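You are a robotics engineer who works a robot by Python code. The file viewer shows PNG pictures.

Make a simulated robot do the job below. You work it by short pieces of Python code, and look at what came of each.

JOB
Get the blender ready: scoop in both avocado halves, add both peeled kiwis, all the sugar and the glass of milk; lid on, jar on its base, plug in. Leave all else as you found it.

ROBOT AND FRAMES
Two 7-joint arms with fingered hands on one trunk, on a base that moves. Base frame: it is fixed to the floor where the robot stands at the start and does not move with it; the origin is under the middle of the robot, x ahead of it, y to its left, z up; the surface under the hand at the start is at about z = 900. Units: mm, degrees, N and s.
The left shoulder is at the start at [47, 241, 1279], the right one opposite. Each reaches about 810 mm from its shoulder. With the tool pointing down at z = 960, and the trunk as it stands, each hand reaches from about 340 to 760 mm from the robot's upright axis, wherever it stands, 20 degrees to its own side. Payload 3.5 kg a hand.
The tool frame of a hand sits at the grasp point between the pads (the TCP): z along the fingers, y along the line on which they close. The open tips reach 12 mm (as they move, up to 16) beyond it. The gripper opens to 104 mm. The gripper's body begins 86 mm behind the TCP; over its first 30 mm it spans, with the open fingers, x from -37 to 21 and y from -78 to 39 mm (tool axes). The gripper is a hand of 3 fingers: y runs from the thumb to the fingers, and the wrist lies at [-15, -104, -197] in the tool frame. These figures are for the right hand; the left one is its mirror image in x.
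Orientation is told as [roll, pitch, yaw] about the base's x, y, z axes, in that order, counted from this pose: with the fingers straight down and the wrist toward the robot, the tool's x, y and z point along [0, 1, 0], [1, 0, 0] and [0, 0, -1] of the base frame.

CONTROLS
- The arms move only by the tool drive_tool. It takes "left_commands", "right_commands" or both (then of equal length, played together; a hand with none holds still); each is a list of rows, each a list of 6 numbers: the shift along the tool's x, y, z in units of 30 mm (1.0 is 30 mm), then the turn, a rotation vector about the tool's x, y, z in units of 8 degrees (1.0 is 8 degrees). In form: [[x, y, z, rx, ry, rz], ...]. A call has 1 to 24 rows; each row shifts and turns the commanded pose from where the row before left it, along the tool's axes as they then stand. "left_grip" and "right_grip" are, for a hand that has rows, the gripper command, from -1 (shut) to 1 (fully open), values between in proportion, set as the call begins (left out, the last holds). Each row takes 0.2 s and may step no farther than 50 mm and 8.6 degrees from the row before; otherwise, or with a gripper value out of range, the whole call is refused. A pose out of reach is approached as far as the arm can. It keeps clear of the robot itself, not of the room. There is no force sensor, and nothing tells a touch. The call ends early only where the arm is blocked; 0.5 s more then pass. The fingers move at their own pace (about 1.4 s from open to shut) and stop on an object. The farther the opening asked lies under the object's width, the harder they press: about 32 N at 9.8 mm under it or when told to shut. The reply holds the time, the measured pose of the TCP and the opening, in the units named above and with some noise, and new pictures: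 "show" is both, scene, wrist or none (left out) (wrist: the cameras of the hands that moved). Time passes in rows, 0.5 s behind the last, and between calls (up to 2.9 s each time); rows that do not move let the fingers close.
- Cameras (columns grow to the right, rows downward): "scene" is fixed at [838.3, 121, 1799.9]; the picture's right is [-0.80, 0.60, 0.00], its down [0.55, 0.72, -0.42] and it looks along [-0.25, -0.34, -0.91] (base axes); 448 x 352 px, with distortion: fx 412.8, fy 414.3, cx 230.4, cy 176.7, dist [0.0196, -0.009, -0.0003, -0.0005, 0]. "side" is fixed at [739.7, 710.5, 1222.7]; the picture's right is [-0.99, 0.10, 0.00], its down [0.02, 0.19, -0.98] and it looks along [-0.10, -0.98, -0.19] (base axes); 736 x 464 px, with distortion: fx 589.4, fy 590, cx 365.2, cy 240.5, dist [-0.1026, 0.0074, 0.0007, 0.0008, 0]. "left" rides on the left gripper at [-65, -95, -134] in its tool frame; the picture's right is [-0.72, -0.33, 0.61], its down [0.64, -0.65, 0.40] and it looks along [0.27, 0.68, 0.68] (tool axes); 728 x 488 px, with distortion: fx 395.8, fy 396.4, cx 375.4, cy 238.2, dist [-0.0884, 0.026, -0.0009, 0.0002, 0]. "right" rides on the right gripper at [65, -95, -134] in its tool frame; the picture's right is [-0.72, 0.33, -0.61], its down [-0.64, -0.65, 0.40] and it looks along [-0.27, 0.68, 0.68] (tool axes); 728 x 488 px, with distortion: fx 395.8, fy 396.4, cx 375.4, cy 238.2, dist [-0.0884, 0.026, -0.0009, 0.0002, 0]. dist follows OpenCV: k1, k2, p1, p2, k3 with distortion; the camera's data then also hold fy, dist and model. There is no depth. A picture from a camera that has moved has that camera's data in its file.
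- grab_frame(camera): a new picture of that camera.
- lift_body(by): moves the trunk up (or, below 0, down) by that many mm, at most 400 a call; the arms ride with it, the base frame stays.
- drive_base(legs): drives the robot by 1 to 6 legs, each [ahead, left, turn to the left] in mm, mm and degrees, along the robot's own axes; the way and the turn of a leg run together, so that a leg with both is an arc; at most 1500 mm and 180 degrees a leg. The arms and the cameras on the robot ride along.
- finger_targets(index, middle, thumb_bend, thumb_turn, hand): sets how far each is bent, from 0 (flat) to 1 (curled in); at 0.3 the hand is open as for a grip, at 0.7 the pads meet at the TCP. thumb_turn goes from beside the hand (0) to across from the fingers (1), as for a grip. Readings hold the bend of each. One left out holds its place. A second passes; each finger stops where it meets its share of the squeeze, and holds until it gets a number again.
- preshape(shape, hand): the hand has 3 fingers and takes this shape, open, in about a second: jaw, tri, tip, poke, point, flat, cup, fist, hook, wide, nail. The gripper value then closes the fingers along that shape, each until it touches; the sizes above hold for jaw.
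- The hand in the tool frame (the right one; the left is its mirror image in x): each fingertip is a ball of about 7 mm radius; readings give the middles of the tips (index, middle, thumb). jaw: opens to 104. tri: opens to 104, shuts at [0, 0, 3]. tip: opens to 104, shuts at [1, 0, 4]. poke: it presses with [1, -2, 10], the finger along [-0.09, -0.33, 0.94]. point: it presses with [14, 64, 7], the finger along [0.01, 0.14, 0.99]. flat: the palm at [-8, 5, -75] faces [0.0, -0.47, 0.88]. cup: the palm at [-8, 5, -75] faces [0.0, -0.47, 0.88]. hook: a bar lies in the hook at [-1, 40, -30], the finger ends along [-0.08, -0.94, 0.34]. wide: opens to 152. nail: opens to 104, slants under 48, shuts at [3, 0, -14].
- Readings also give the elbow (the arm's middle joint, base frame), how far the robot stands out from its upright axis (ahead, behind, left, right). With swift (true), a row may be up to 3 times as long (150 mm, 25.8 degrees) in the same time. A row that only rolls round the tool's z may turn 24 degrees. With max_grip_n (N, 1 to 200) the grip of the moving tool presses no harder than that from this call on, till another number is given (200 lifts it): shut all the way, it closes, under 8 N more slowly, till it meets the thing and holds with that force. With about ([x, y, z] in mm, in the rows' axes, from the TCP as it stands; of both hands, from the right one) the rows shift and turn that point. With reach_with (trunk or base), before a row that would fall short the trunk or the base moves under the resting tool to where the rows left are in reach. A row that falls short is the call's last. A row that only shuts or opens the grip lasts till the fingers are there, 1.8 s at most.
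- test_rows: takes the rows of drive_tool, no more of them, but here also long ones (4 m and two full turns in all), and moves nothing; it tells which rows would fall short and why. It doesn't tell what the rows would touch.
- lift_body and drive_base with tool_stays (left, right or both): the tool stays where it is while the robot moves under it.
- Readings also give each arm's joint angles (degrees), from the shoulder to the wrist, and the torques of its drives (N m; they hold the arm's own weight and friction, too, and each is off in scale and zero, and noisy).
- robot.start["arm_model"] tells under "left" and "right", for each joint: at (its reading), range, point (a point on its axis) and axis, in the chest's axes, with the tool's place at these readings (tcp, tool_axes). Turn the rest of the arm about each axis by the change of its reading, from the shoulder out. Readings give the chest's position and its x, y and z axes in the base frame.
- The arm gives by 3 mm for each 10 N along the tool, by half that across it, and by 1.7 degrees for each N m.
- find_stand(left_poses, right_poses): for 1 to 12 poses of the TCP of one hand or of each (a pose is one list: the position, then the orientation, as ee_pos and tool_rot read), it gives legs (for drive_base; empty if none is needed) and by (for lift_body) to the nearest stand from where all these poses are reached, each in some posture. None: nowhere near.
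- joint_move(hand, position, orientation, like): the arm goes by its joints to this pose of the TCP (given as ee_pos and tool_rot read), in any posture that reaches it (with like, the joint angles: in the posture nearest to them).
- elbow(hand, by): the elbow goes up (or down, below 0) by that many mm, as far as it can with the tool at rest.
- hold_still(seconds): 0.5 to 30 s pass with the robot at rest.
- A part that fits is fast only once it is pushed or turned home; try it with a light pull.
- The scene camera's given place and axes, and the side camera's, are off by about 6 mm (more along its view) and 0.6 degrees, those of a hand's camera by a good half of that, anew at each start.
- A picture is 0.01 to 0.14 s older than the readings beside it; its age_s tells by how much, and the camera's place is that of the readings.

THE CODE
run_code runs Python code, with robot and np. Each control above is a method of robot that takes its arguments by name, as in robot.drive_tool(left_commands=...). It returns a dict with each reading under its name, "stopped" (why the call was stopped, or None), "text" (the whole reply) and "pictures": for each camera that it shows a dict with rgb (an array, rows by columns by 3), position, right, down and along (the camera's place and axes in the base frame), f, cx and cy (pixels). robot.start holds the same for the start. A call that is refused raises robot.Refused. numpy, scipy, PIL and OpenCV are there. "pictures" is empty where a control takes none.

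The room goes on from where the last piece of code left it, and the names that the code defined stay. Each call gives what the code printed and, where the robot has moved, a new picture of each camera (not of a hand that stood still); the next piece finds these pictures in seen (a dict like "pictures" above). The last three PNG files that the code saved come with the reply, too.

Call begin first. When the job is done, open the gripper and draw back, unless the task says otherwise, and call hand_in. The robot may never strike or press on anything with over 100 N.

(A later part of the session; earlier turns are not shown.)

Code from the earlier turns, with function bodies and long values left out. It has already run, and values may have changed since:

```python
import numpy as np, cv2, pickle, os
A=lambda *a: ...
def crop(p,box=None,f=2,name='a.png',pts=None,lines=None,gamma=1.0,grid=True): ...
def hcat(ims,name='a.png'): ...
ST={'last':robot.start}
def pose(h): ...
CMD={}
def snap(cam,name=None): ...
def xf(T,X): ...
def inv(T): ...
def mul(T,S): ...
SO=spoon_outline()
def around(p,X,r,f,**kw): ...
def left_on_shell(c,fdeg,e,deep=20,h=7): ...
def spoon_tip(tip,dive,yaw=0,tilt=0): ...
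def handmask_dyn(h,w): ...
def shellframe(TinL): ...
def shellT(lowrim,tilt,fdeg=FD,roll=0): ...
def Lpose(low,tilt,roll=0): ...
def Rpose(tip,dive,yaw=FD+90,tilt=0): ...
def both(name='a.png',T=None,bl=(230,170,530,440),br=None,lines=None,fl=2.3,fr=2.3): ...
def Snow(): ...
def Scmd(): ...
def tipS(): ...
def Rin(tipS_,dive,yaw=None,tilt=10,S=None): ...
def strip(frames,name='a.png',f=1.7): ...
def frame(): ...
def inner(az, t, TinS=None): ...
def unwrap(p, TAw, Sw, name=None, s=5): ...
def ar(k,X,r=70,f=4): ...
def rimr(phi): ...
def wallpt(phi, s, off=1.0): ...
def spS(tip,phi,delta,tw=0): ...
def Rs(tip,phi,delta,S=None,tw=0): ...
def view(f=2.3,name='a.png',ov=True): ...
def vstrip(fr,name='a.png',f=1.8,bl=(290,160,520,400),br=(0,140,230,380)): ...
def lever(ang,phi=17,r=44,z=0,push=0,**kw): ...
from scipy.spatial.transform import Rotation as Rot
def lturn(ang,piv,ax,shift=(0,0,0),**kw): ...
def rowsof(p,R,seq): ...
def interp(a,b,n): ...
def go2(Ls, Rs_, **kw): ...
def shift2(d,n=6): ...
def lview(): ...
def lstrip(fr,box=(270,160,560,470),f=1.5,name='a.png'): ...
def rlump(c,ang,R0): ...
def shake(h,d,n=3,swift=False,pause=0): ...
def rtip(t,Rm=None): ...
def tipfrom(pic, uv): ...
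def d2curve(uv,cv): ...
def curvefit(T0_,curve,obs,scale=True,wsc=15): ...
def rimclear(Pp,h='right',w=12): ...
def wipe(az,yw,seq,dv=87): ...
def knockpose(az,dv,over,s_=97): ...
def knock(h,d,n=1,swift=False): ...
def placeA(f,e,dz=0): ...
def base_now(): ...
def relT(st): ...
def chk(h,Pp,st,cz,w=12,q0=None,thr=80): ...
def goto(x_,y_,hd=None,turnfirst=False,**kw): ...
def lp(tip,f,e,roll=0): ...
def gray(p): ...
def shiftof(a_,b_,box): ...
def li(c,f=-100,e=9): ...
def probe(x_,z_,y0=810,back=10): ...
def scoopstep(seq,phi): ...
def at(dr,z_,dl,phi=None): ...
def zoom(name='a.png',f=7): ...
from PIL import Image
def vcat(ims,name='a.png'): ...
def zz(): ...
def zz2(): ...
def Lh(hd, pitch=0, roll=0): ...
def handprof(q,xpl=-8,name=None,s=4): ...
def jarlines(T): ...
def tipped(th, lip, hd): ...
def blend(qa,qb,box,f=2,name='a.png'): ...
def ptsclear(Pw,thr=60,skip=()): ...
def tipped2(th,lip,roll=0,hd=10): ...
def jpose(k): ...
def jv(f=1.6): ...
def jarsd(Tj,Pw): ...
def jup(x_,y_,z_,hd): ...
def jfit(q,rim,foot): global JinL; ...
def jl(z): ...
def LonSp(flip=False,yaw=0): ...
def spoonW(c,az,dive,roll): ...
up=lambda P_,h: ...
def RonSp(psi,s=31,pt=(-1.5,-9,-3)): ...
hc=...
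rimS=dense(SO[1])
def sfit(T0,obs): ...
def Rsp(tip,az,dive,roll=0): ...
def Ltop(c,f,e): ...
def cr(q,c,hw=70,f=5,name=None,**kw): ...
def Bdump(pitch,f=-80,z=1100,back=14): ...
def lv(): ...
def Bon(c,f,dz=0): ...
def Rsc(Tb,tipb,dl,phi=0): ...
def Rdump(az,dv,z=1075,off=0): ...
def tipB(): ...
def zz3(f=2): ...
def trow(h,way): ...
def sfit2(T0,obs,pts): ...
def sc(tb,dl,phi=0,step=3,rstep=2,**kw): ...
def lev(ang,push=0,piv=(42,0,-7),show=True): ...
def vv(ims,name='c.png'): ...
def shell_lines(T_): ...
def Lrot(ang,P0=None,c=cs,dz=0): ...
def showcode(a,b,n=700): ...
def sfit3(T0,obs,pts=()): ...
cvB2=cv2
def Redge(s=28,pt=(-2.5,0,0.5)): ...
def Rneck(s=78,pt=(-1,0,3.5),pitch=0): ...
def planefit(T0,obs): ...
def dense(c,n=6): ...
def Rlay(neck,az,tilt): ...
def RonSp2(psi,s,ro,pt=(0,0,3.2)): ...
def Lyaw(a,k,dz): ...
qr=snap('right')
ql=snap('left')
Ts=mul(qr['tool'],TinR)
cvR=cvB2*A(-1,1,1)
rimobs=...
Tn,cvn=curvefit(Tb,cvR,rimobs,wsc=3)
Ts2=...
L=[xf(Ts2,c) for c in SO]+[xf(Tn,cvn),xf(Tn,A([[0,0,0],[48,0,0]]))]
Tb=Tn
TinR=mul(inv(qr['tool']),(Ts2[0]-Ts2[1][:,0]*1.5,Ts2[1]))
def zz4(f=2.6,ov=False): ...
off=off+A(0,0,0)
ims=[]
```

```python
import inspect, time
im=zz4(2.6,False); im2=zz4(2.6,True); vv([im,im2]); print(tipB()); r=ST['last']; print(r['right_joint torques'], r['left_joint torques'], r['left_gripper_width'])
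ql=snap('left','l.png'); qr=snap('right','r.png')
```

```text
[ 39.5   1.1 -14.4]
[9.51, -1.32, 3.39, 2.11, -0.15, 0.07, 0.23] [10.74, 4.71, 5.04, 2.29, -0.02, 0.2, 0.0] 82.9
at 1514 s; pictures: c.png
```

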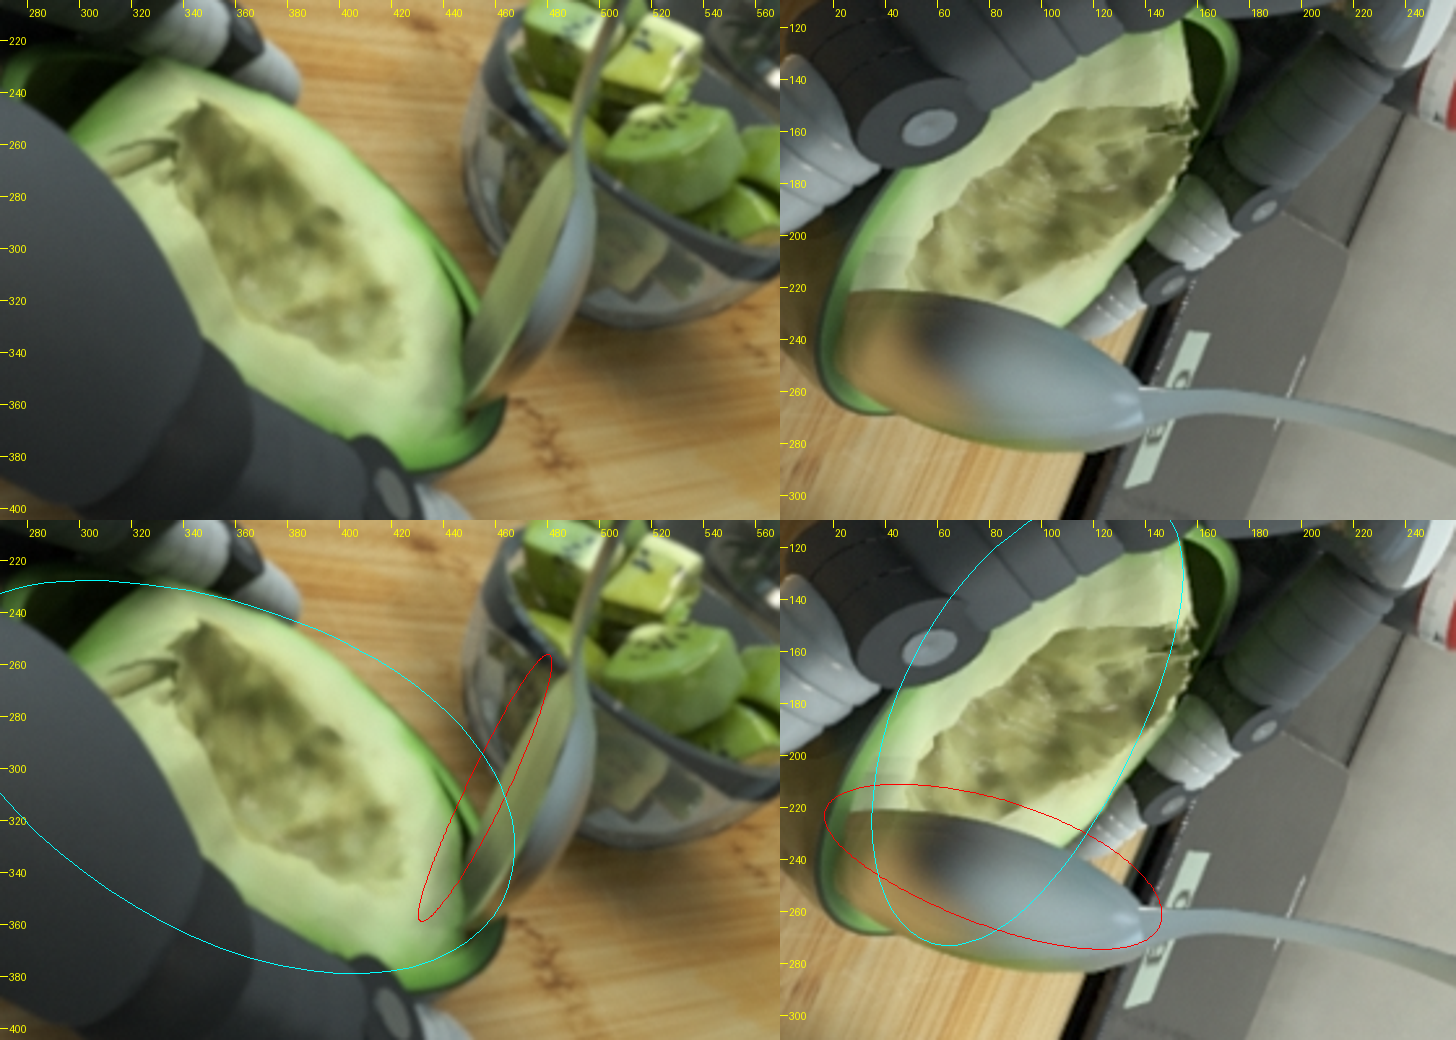

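```python
sc((36,0,-21),83); a=zz4(2.6)
sc((32,0,-27),76); b=zz4(2.6)
vv([a,b])
```

```text
right at [ 480.2  703.4 1078.4] [-72.8 -17.3  62.3] w 0.0 err [ 0.13 -1.13  1.17] [ 0.07  0.01 -0.02]
   tip [ 36.    0.  -18.6] R [8.48, -1.27, 3.21, 1.89, 0.14, 0.1, 0.28] L [9.91, 4.26, 5.03, 2.2, -0.05, 0.15, 0.05] 82.9
right at [ 471.3  691.5 1071.8] [-74.  -24.4  63.2] w 0.0 err [-1.72 -1.    3.11] [-0.01 -0.47 -0.02]
   tip [ 32.6  -0.4 -22.5] R [7.07, -0.57, 1.85, 1.56, 0.77, 0.18, 0.32] L [10.9, 3.65, 4.93, 4.0, -0.01, -0.27, 0.1] 82.9
at 1517 s; pictures: scene, right, side, c.png
```

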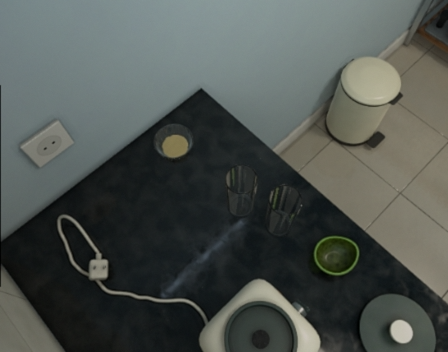

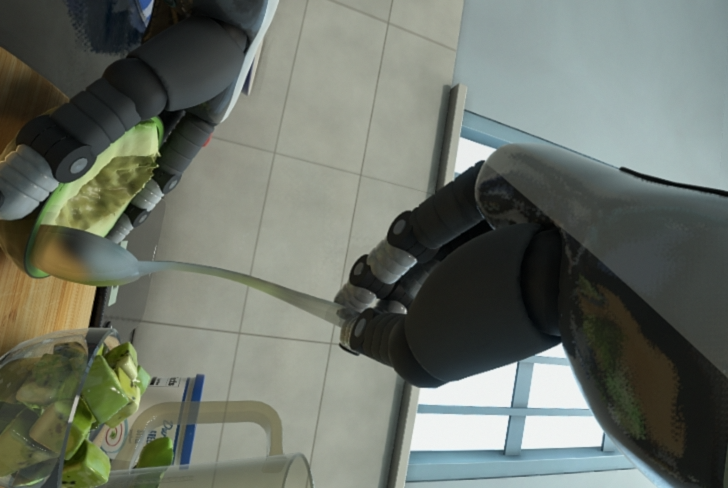

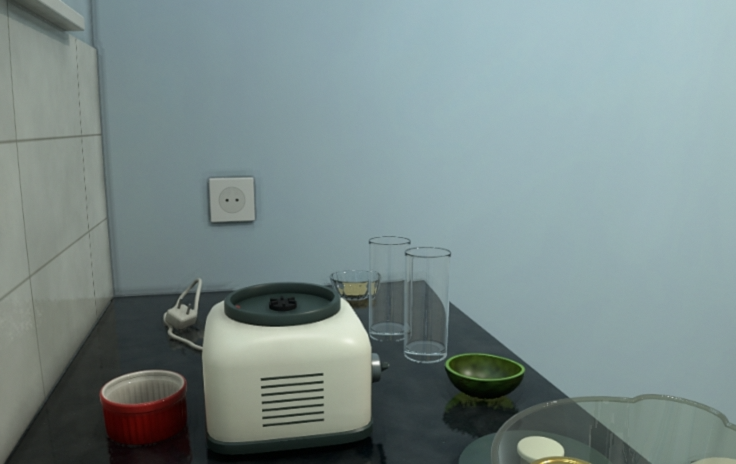

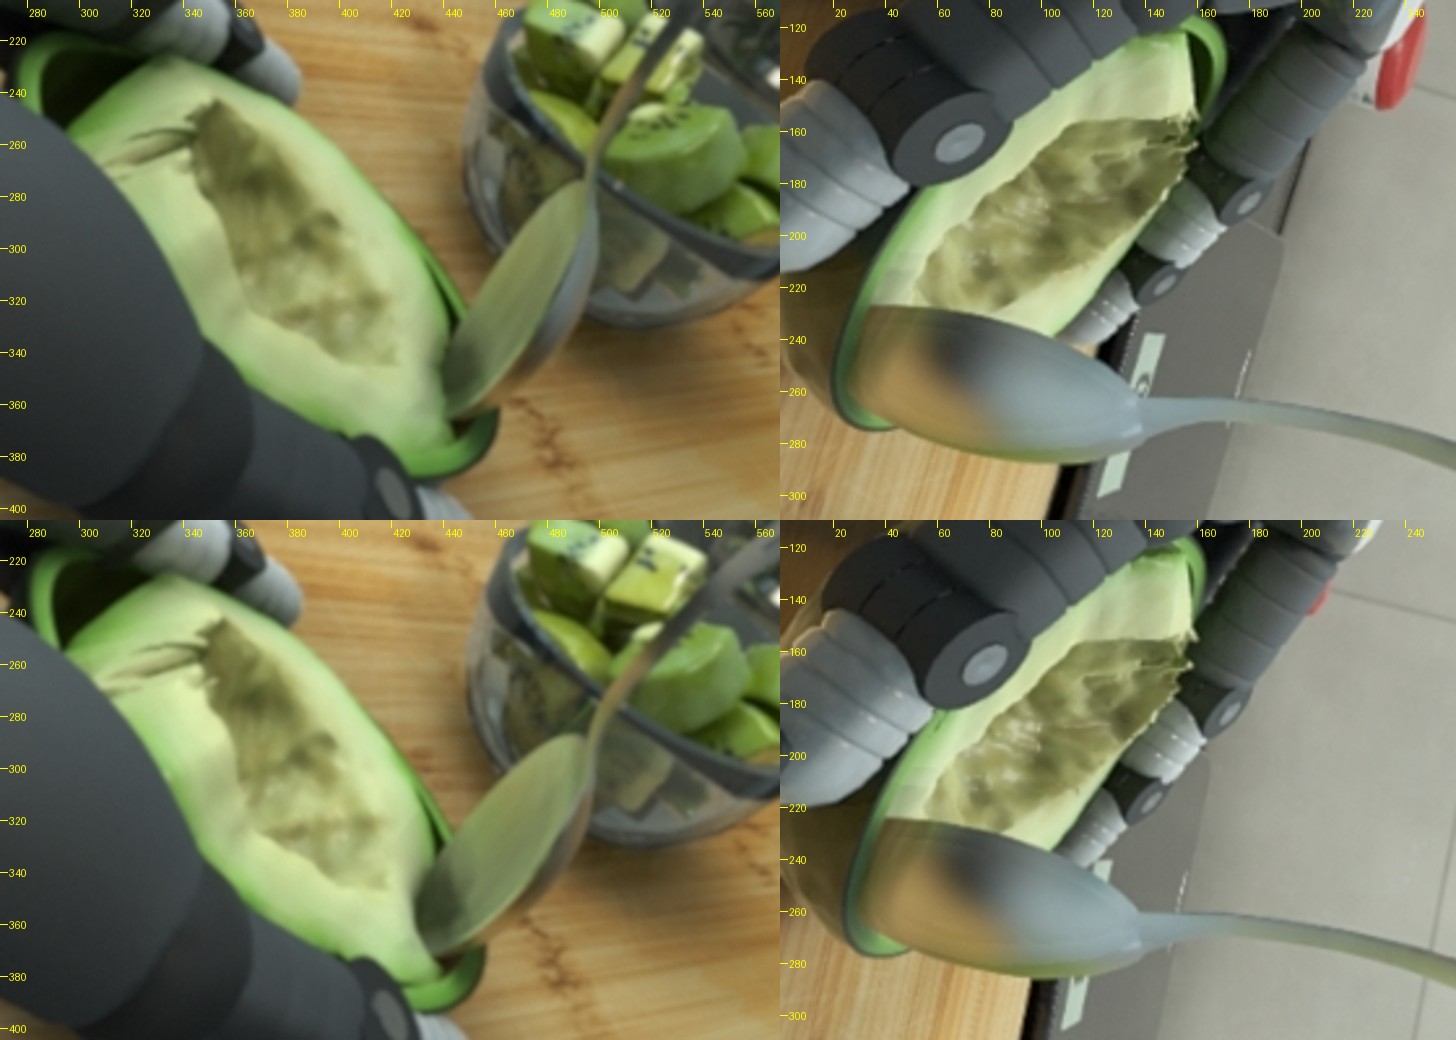

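```python
ql=snap('left'); qr=snap('right')
a=crop(ql,(250,190,510,420),3.4,None,gamma=.8); b=crop(qr,(0,80,200,310),3.4,None,gamma=.7)
hcat([a,b],'c.png')
```

```text
at 1517 s; pictures: c.png
```

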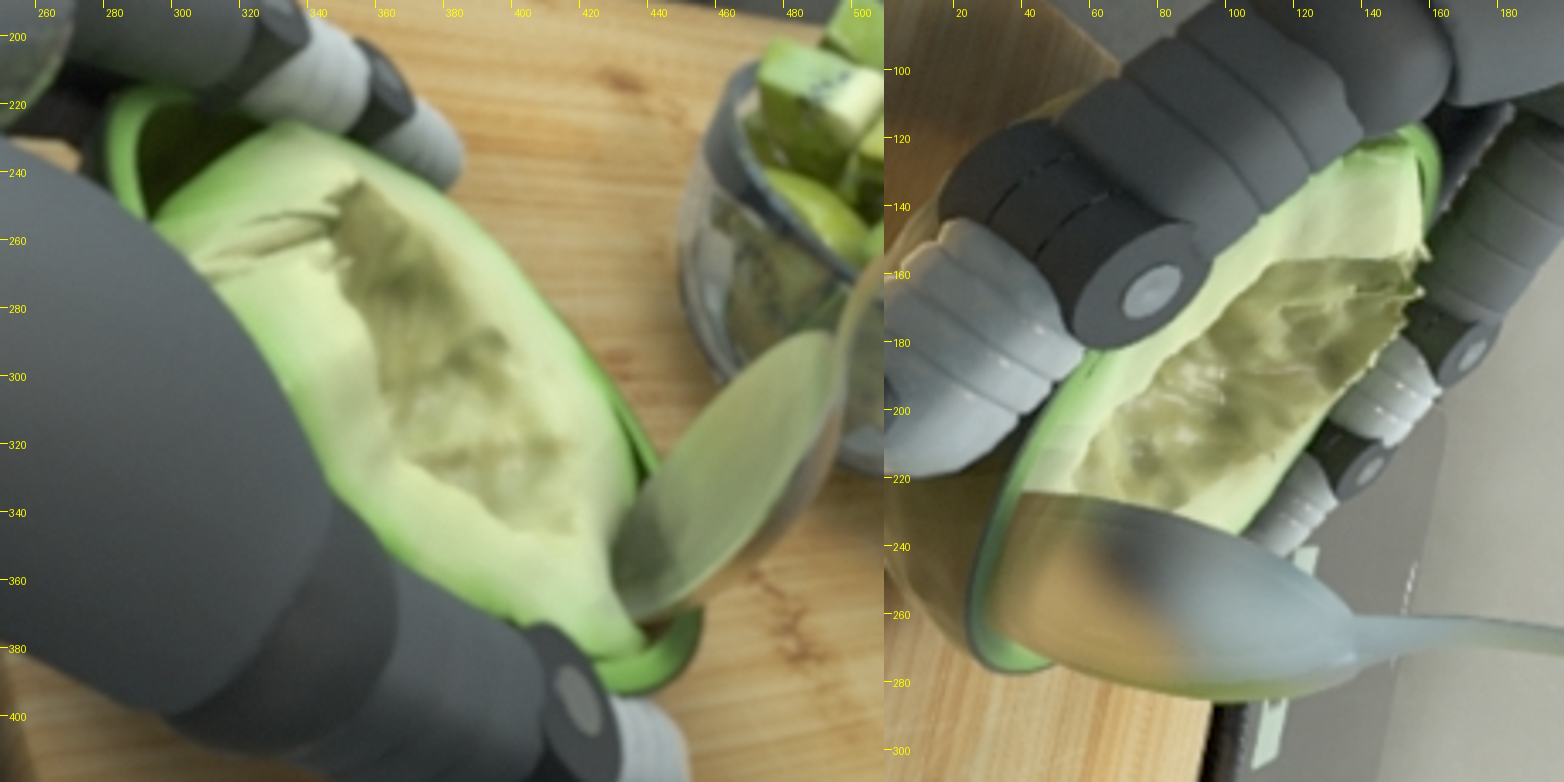

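```python
pl_=[(281,235),(283,223),(292,216),(305,215),(286,250),(430,305),(440,322),(455,375),(452,385),(443,392),(432,393)]
pr_=[(60,185),(48,203),(38,220),(30,238),(25,255),(27,270),(35,277),(47,275),(155,116),(161,122),(163,133),(161,143)]
Tn,cv_=curvefit(Tb,cvn,[(ql,pl_),(qr,pr_)],wsc=25)
print(Tn[0].round(1),Tn[1].round(2)); print('rel',Rot.from_matrix(Tb[1].T@Tn[1]).as_euler('zyx',degrees=True).round(1), (Tb[1].T@(Tn[0]-Tb[0])).round(1))
Ts=mul(qr['tool'],TinR)
obs=[(ql,rimS,[(493,290),(480,288),(460,303),(445,323),(432,343),(430,358),(450,363),(470,342),(487,317)]),(qr,rimS,[(42,225),(60,225),(80,228),(100,235),(120,247),(60,279),(80,284),(100,285),(120,283)])]
Ts2=sfit3(Ts,obs)
print('tip in shell',xf(mul(inv(Tn),Ts2),A(168,0,7.7)).round(1),'world',xf(Ts2,A(168,0,7.7)).round(1)); a_=Tn[1].T@Ts2[1][:,0]; print('dl rel',np.degrees(np.arctan2(-a_[2],-a_[0])).round(),a_.round(2))
L=[xf(Tn,cv_),xf(Ts2,rimS)]
a=crop(ql,(250,190,510,420),3.4,None,gamma=.8,lines=L); b=crop(qr,(0,80,200,310),3.4,None,gamma=.7,lines=L)
hcat([a,b],'c.png')
```

```text
rms 0.77 scale [0.96 1.12]
[513.2 734.2 953.5] [[-0.53  0.85  0.06]
 [-0.8  -0.48 -0.36]
 [-0.27 -0.23  0.93]]
rel [  4.9  20.1 -18.6] [3.6 0.5 2.3]
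[-12.2   8.6  -5.9  -9.4 -10.2  -3.2] 1.47
tip in shell [[39.5 14.5 -9.4]] world [[504.2 698.9 930.5]]
dl rel 100.0 [ 0.15  0.53 -0.84]
at 1517 s; pictures: c.png
```

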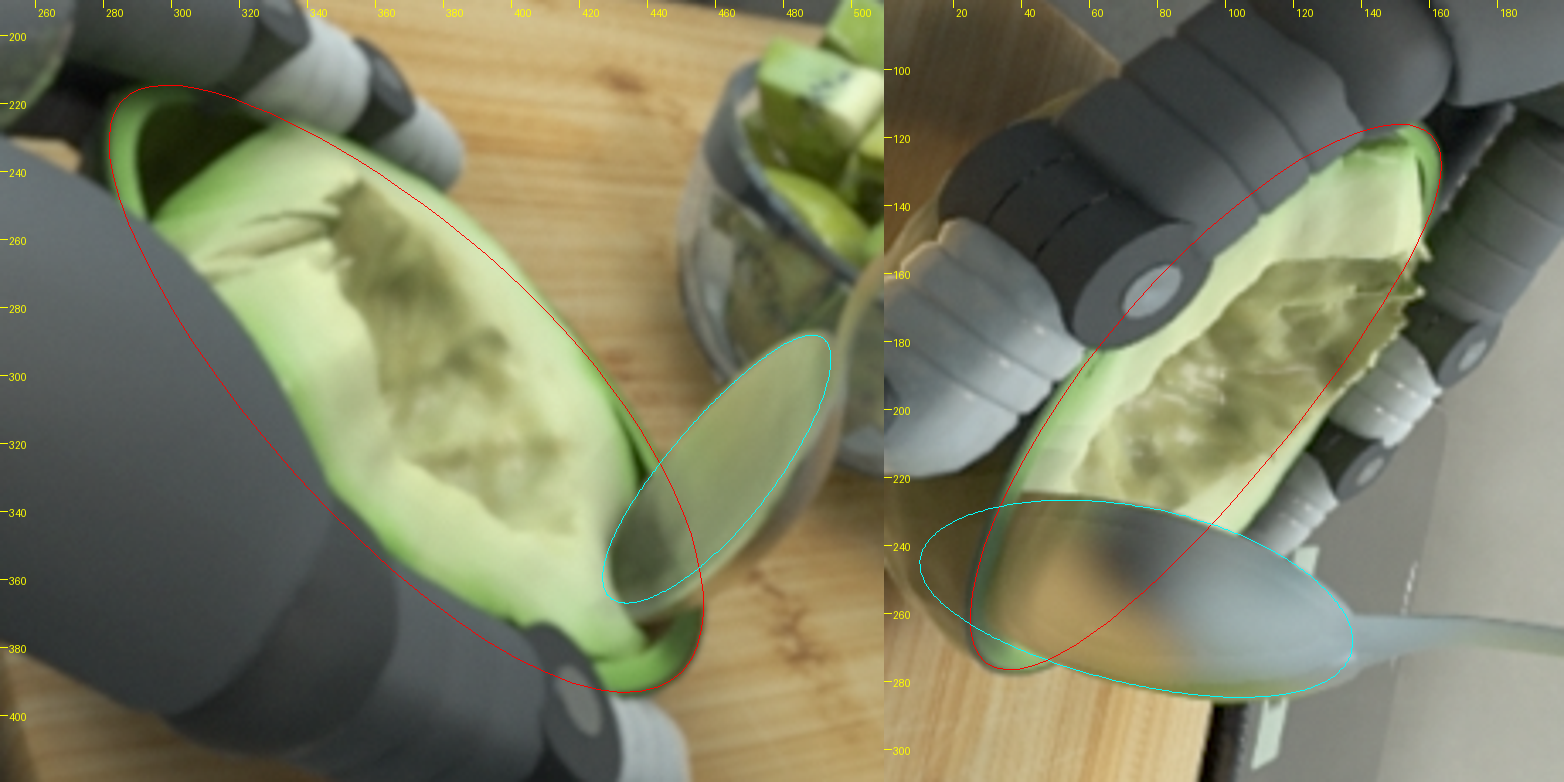

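```python
sc((25,0,-29),68); a=zz4(2.6)
sc((17,0,-31),60); b=zz4(2.6)
vv([a,b])
```

```text
right at [ 465.5  680.7 1064.2] [-74.8 -32.2  64.3] w 0.0 err [-1.15 -0.94  3.2 ] [-0.05 -0.25  0.14]
   tip [ 25.6  -0.5 -24.5] R [6.46, -1.19, 1.2, 1.5, 0.81, 0.52, 0.33] L [10.21, 2.42, 5.21, 4.21, -0.03, -0.63, 0.17] 83.0
right at [ 460.2  671.2 1054.8] [-76.1 -40.2  65.5] w 0.0 err [-1.24 -1.07  4.21] [ 0.03 -0.3   0.02]
   tip [ 17.7  -0.3 -25.4] R [5.17, -2.07, 0.36, 1.49, 1.48, 1.11, 0.43] L [10.54, 1.28, 4.63, 5.45, 0.04, -1.02, 0.17] 83.1
at 1520 s; pictures: scene, right, side, c.png
```

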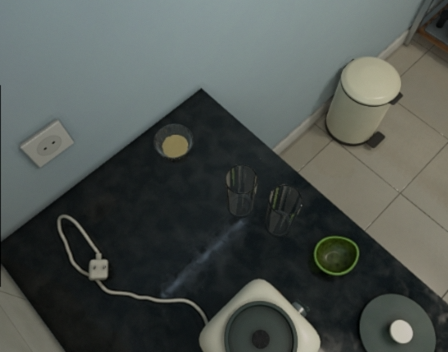

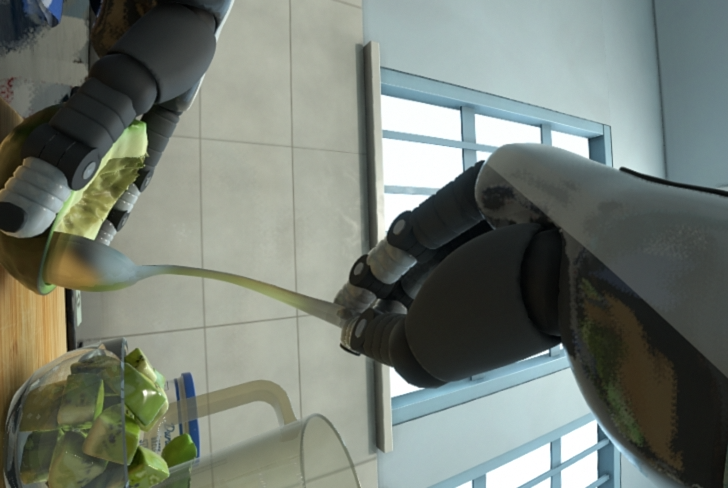

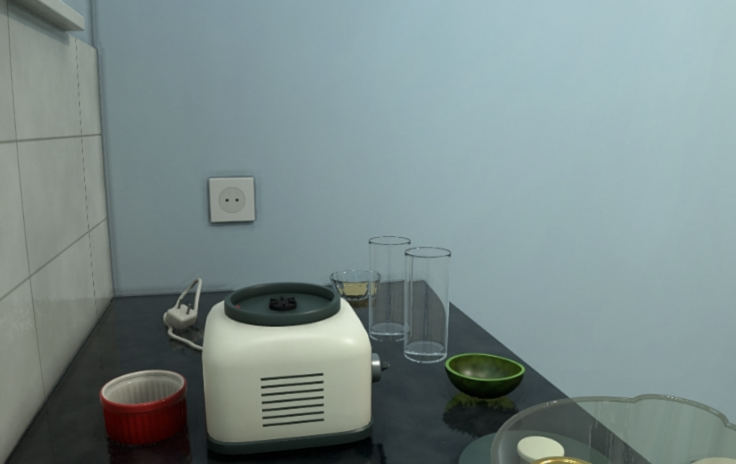

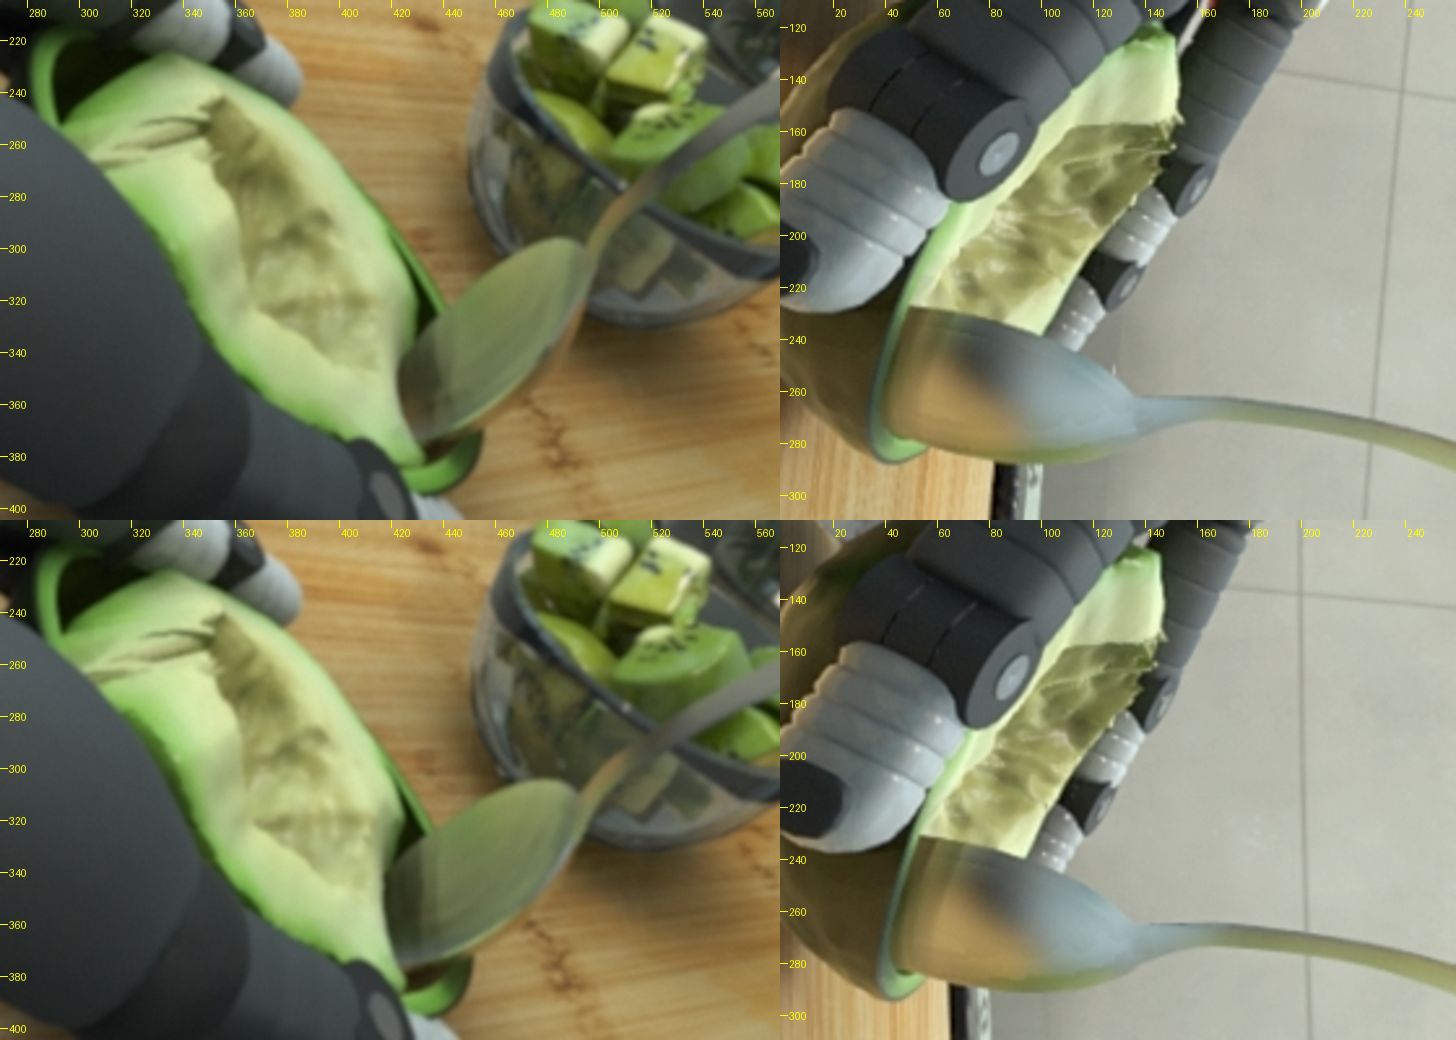

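```python
sc((10,0,-29),52); a=zz4(2.6)
sc((3,0,-28),45); b=zz4(2.6)
vv([a,b])
```

```text
right at [ 455.   661.4 1045.6] [-78.3 -48.   67.5] w 0.0 err [-1.48 -2.07  3.86] [-0.17 -0.55 -0.08]
   tip [ 11.8   0.7 -23.8] R [5.03, -2.34, -0.23, 1.54, 1.49, 1.61, 0.51] L [10.57, 0.4, 4.32, 5.73, 0.1, -1.26, 0.26] 83.4
right at [ 452.9  656.7 1031.2] [-79.8 -54.6  69.2] w 0.0 err [-0.52 -0.75 -0.08] [-0.26 -0.09 -0.05]
   tip [  3.4  -0.3 -27.2] R [8.59, -1.88, 2.66, 3.69, -0.44, 0.02, 0.11] L [11.52, 1.7, 6.41, 3.81, -0.23, -0.36, 0.07] 80.8
at 1523 s; pictures: scene, right, side, c.png
```

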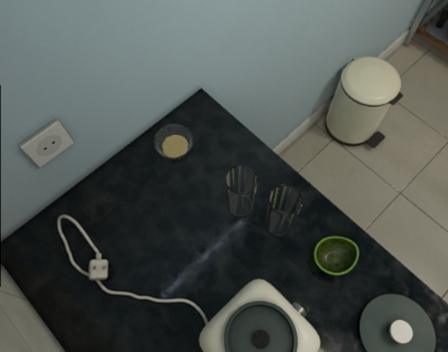

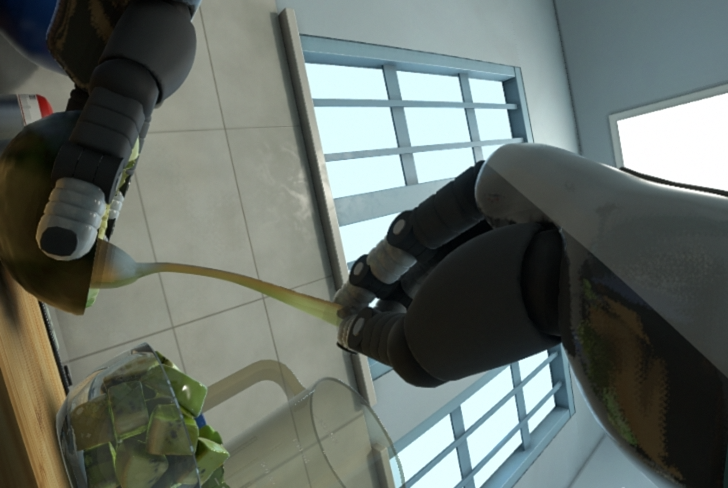

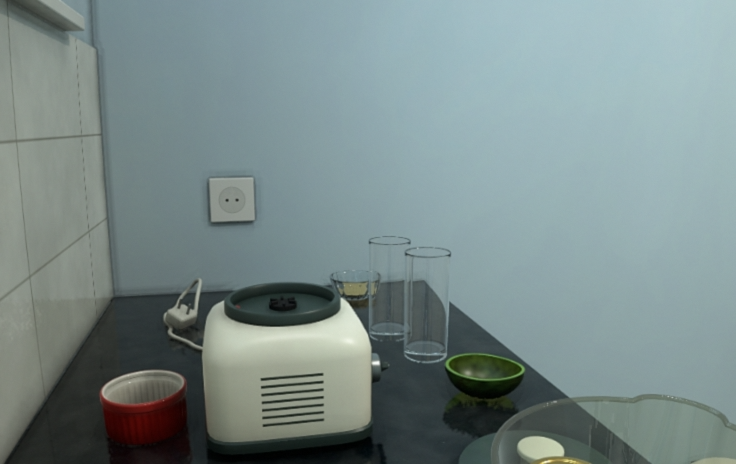

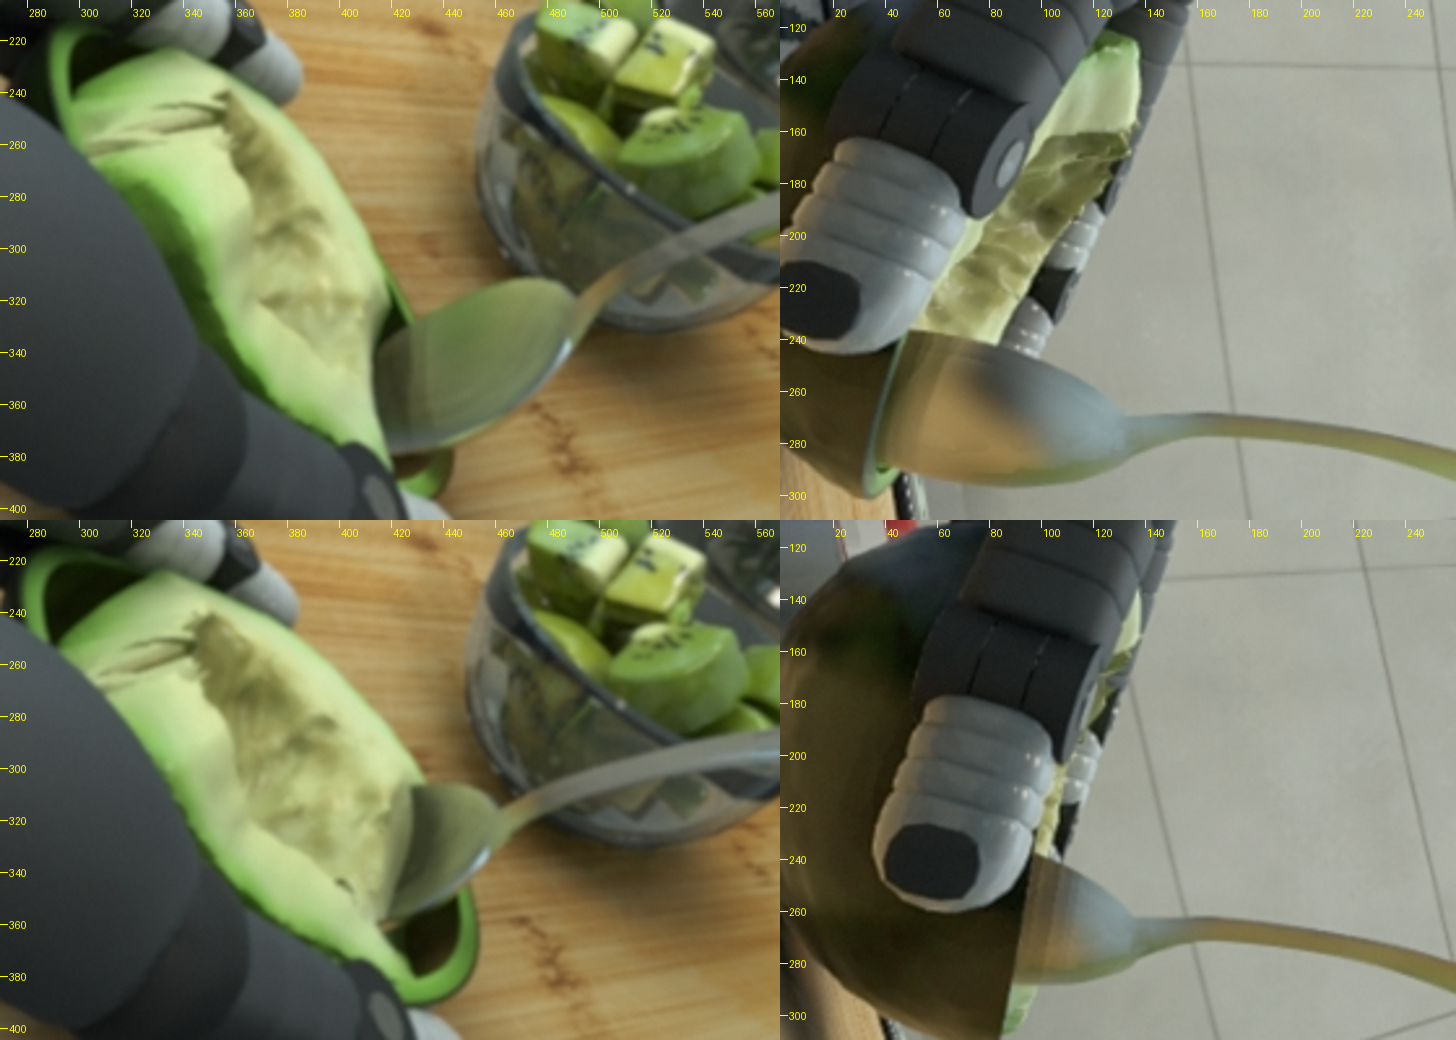

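```python
sc((-4,0,-31),40); a=zz4(2.6)
sc((-13,0,-30),34); b=zz4(2.6)
vv([a,b]); print(chk('right',CMD['right'],base_now(),ST['last']['chest_position'][2] if 'chest_position' in ST['last'] else 1308))
```

```text
right at [ 452.8  654.8 1020. ] [-81.9 -59.9  71.3] w 0.0 err [-0.08 -0.33  1.03] [ 0.15 -0.25 -0.05]
   tip [ -4.8  -0.1 -28.2] R [8.29, -2.94, 1.56, 2.93, 0.01, 0.91, 0.33] L [11.35, 1.04, 4.79, 5.78, -0.06, -0.99, 0.03] 80.8
right at [ 453.3  652.2 1010.5] [-85.  -65.3  74.4] w 0.0 err [ 0.17 -1.98  2.75] [-0.15  0.03 -0.1 ]
   tip [-11.8   1.  -26.5] R [7.22, -5.03, 0.8, 2.5, 0.05, 1.44, 0.38] L [11.16, -1.22, 4.37, 7.33, -0.1, -1.57, 0.07] 81.1
([43, 8, -100, 71, -87, -84, 97], 0.0, {'counter': (16, 'hand12'), 'kbowl': (49, 'hand11'), 'avoB': (62, 'hand11')})
at 1528 s; pictures: scene, right, left, side, c.png
```

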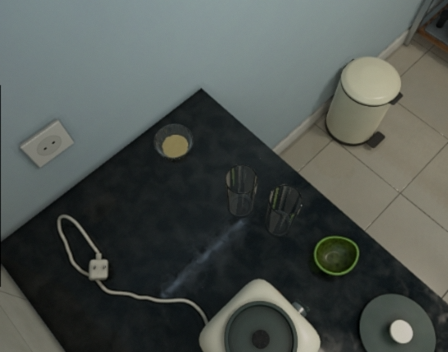

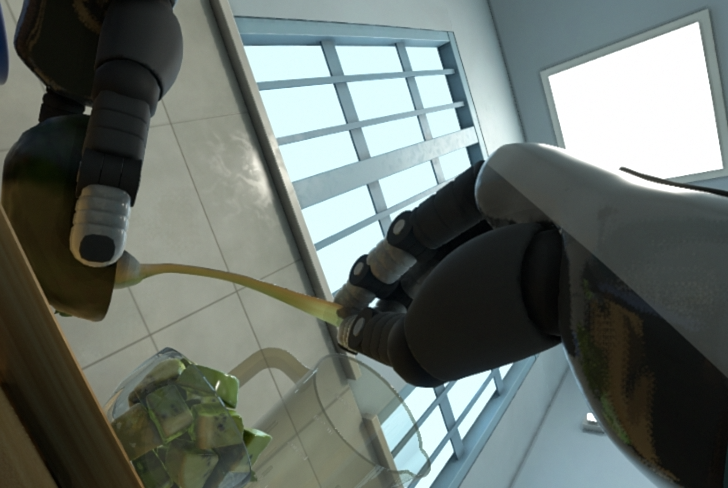

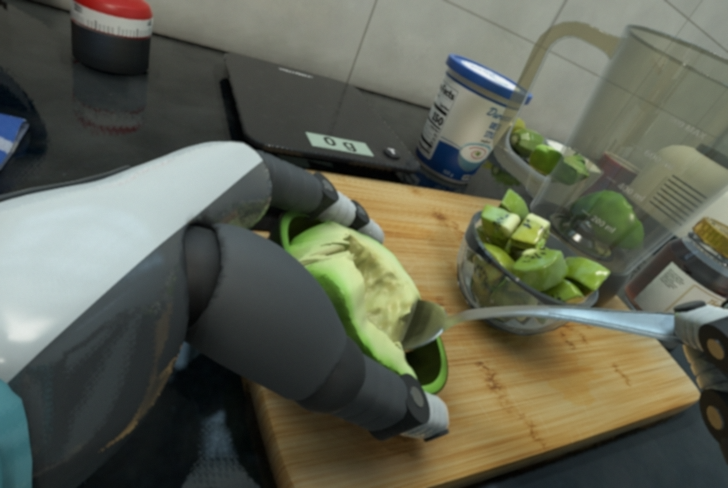

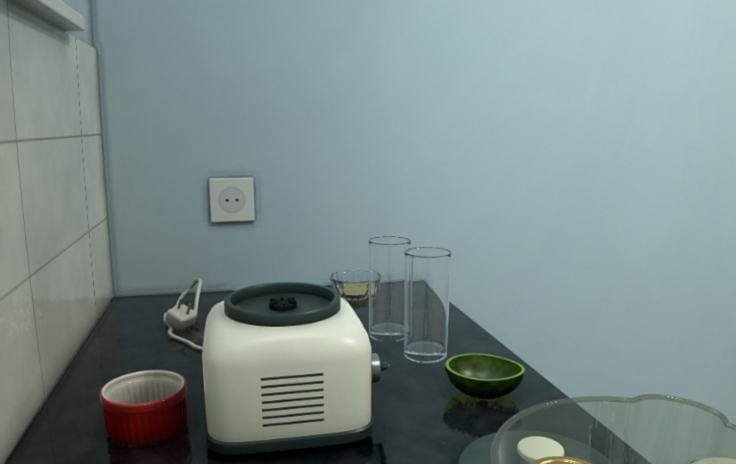

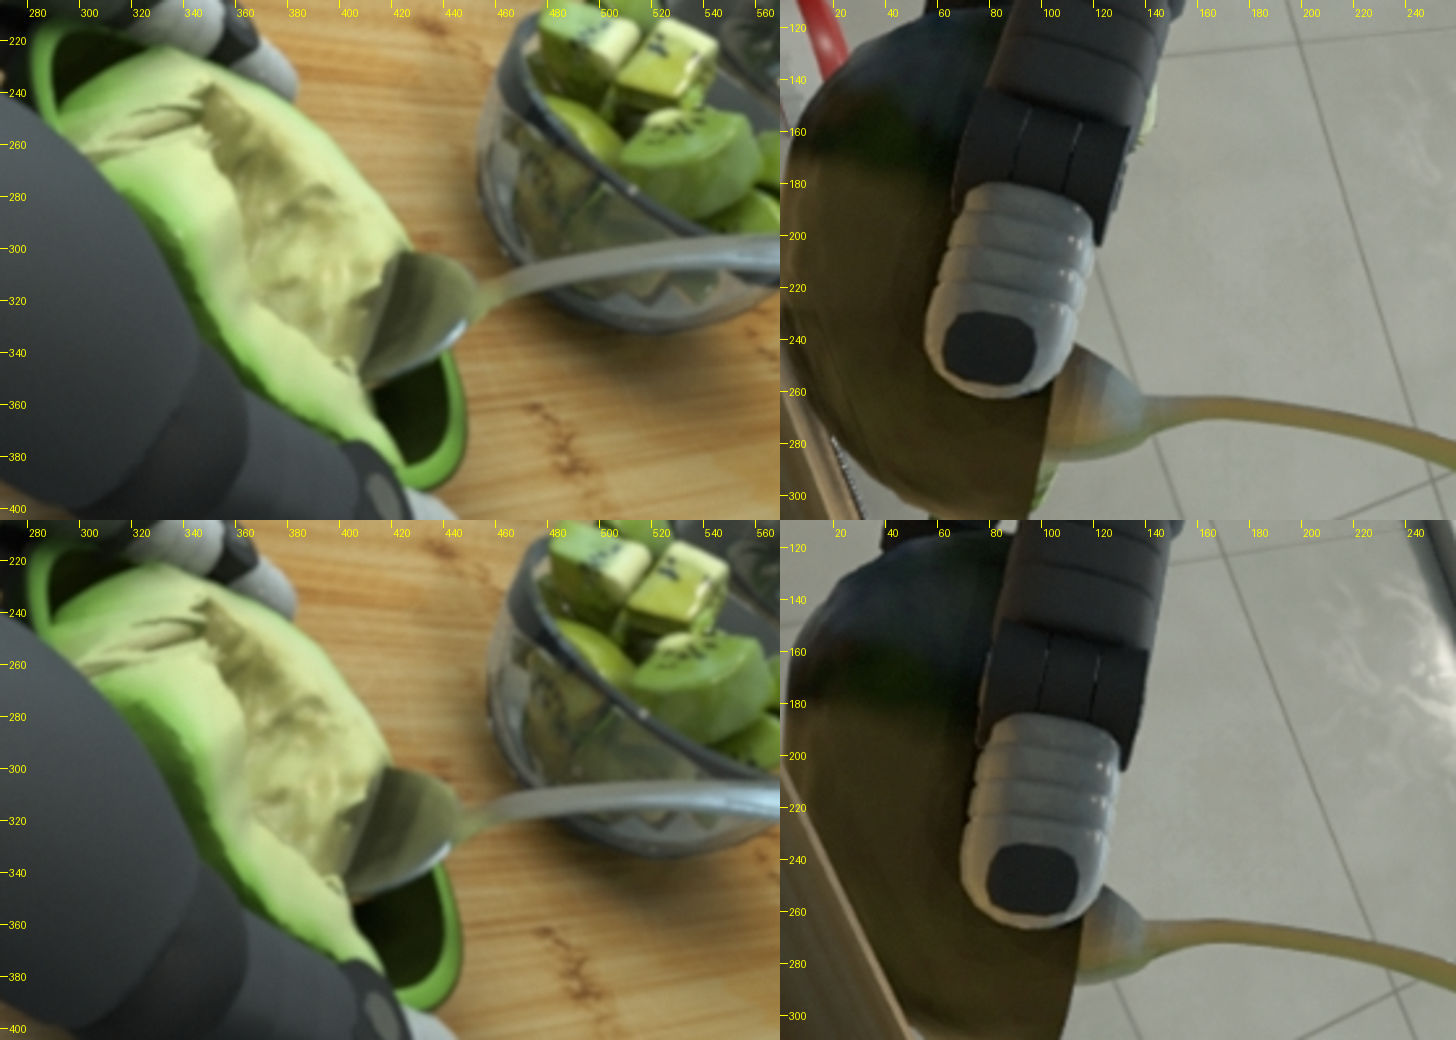

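```python
ql=snap('left'); qr=snap('right')
a=crop(ql,(250,190,510,420),3.4,None,gamma=.8); b=crop(qr,(0,100,200,330),3.4,None,gamma=.5)
hcat([a,b],'c.png')
```

```text
at 1528 s; pictures: c.png
```

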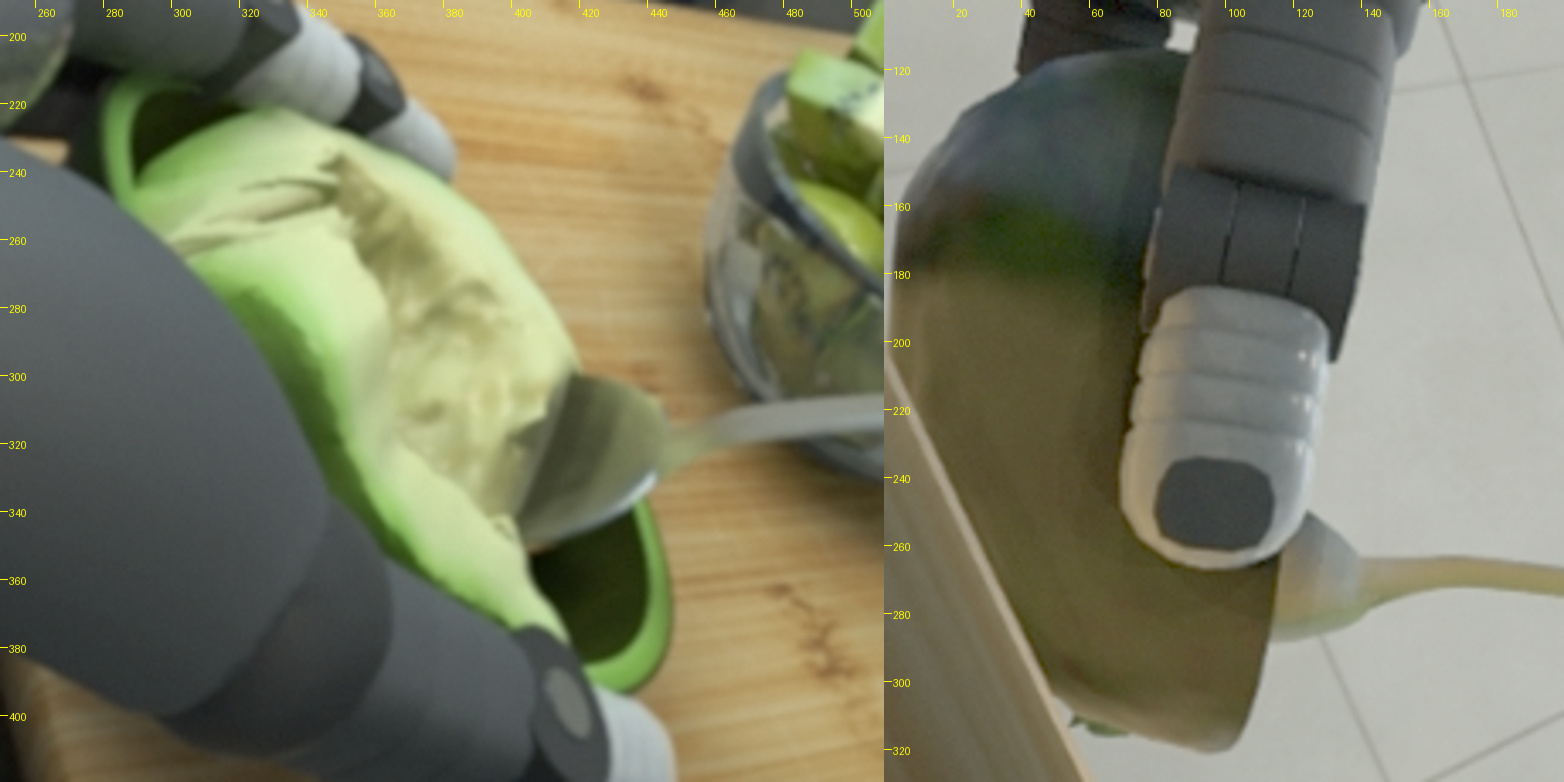

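```python
pl_=[(280,225),(283,216),(291,212),(281,240),(285,250),(440,340),(445,355),(447,370),(444,383),(438,391),(432,394)]
pr_=[(115,270),(113,285),(110,300),(106,315)]
Tn,cv_=curvefit(Tb,cvn,[(ql,pl_),(qr,pr_)],wsc=60)
print(Tn[0].round(1),Tn[1].round(2)); print('rel',Rot.from_matrix(Tb[1].T@Tn[1]).as_euler('zyx',degrees=True).round(1), (Tb[1].T@(Tn[0]-Tb[0])).round(1))
Ts=mul(qr['tool'],TinR)
print('tip in shell',xf(mul(inv(Tn),Ts),A(168,0,7.7)).round(1),'world',xf(Ts,A(168,0,7.7)).round(1)); a_=Tn[1].T@Ts[1][:,0]; print('dl rel',np.degrees(np.arctan2(-a_[2],-a_[0])).round(),a_.round(2))
L=[xf(Tn,cv_),xf(Ts,rimS)]
a=crop(ql,(250,190,510,420),3.4,None,gamma=.8,lines=L); b=crop(qr,(0,100,200,330),3.4,None,gamma=.5,lines=L)
hcat([a,b],'c.png')
```

```text
rms 0.34 scale [0.99 1.  ]
[518.2 738.3 948.6] [[-0.7   0.72  0.03]
 [-0.68 -0.65 -0.35]
 [-0.23 -0.26  0.94]]
rel [ -8.1  20.8 -17. ] [-2.9  2.1 -2.2]
tip in shell [[ -0.7   6.8 -24.8]] world [[522.8 743.1 923.7]]
dl rel 53.0 [-0.6   0.08 -0.79]
at 1528 s; pictures: c.png
```

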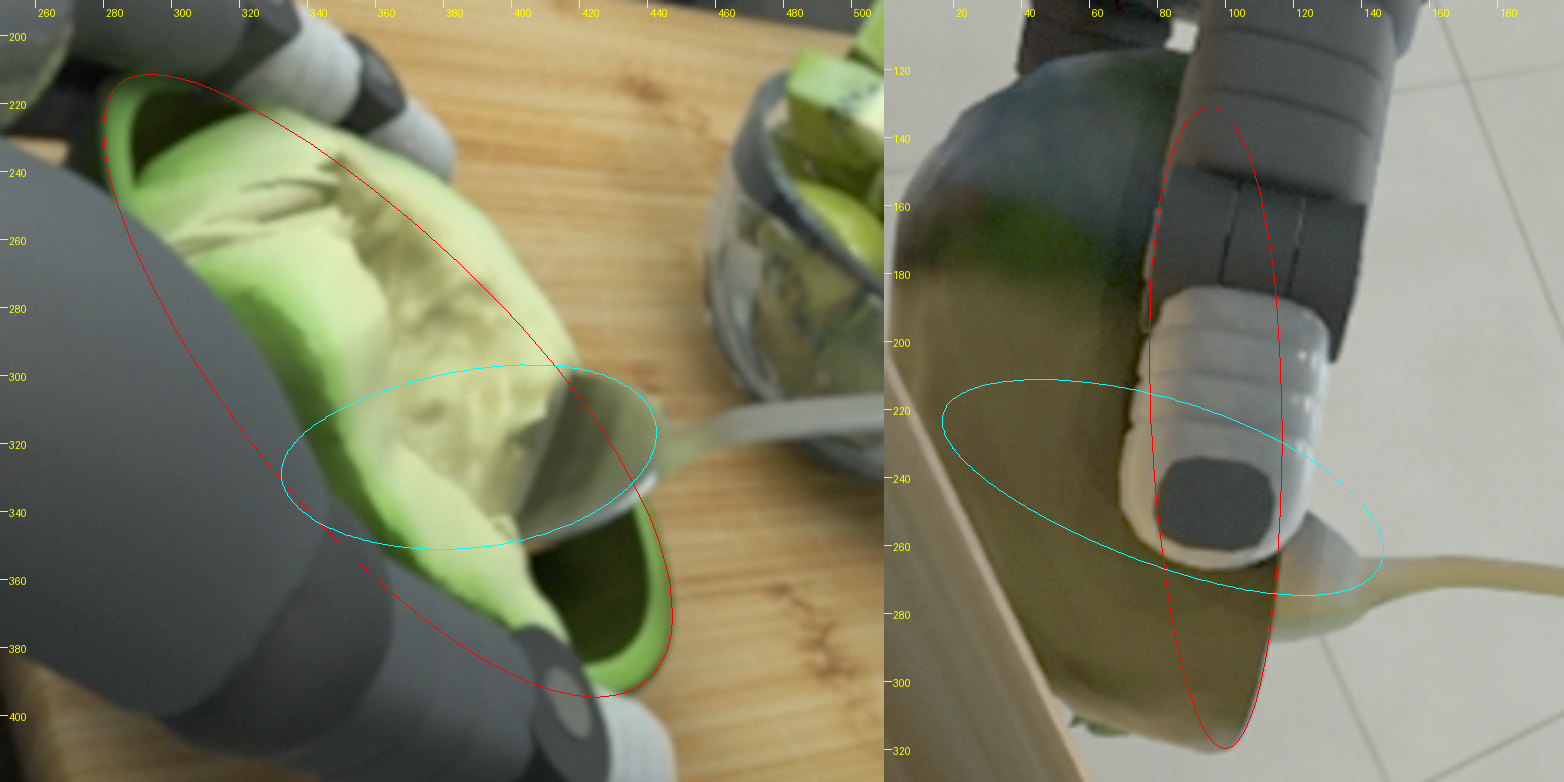

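```python
for t in [((-19,0,-25),30),((-25,0,-21),26)]:
    p,R=Rsc(Tb,*t); print(chk('right',(p,R),base_now(),1308))
sc((-19,0,-25),30); a=zz4(2.6)
vv([a])
```

```text
([42, 6, -99, 66, -89, -87, 103], 0.0, {'counter': (10, 'hand12'), 'kbowl': (47, 'hand8'), 'avoB': (59, 'hand11')})
([41, 3, -99, 59, -90, -89, 110], 0.1, {'counter': (4, 'hand12'), 'kbowl': (45, 'hand8'), 'avoB': (54, 'hand11')})
right at [ 453.1  649.8 1006. ] [-88.6 -69.1  77.8] w 0.0 err [-0.55 -4.76  1.96] [-0.16 -0.07 -0.29]
   tip [-15.2   2.3 -22.5] R [7.15, -6.28, 0.73, 3.05, -0.07, 2.13, 0.5] L [10.5, -1.82, 4.51, 7.7, -0.21, -2.0, 0.12] 81.2
at 1529 s; pictures: scene, right, side, c.png
```

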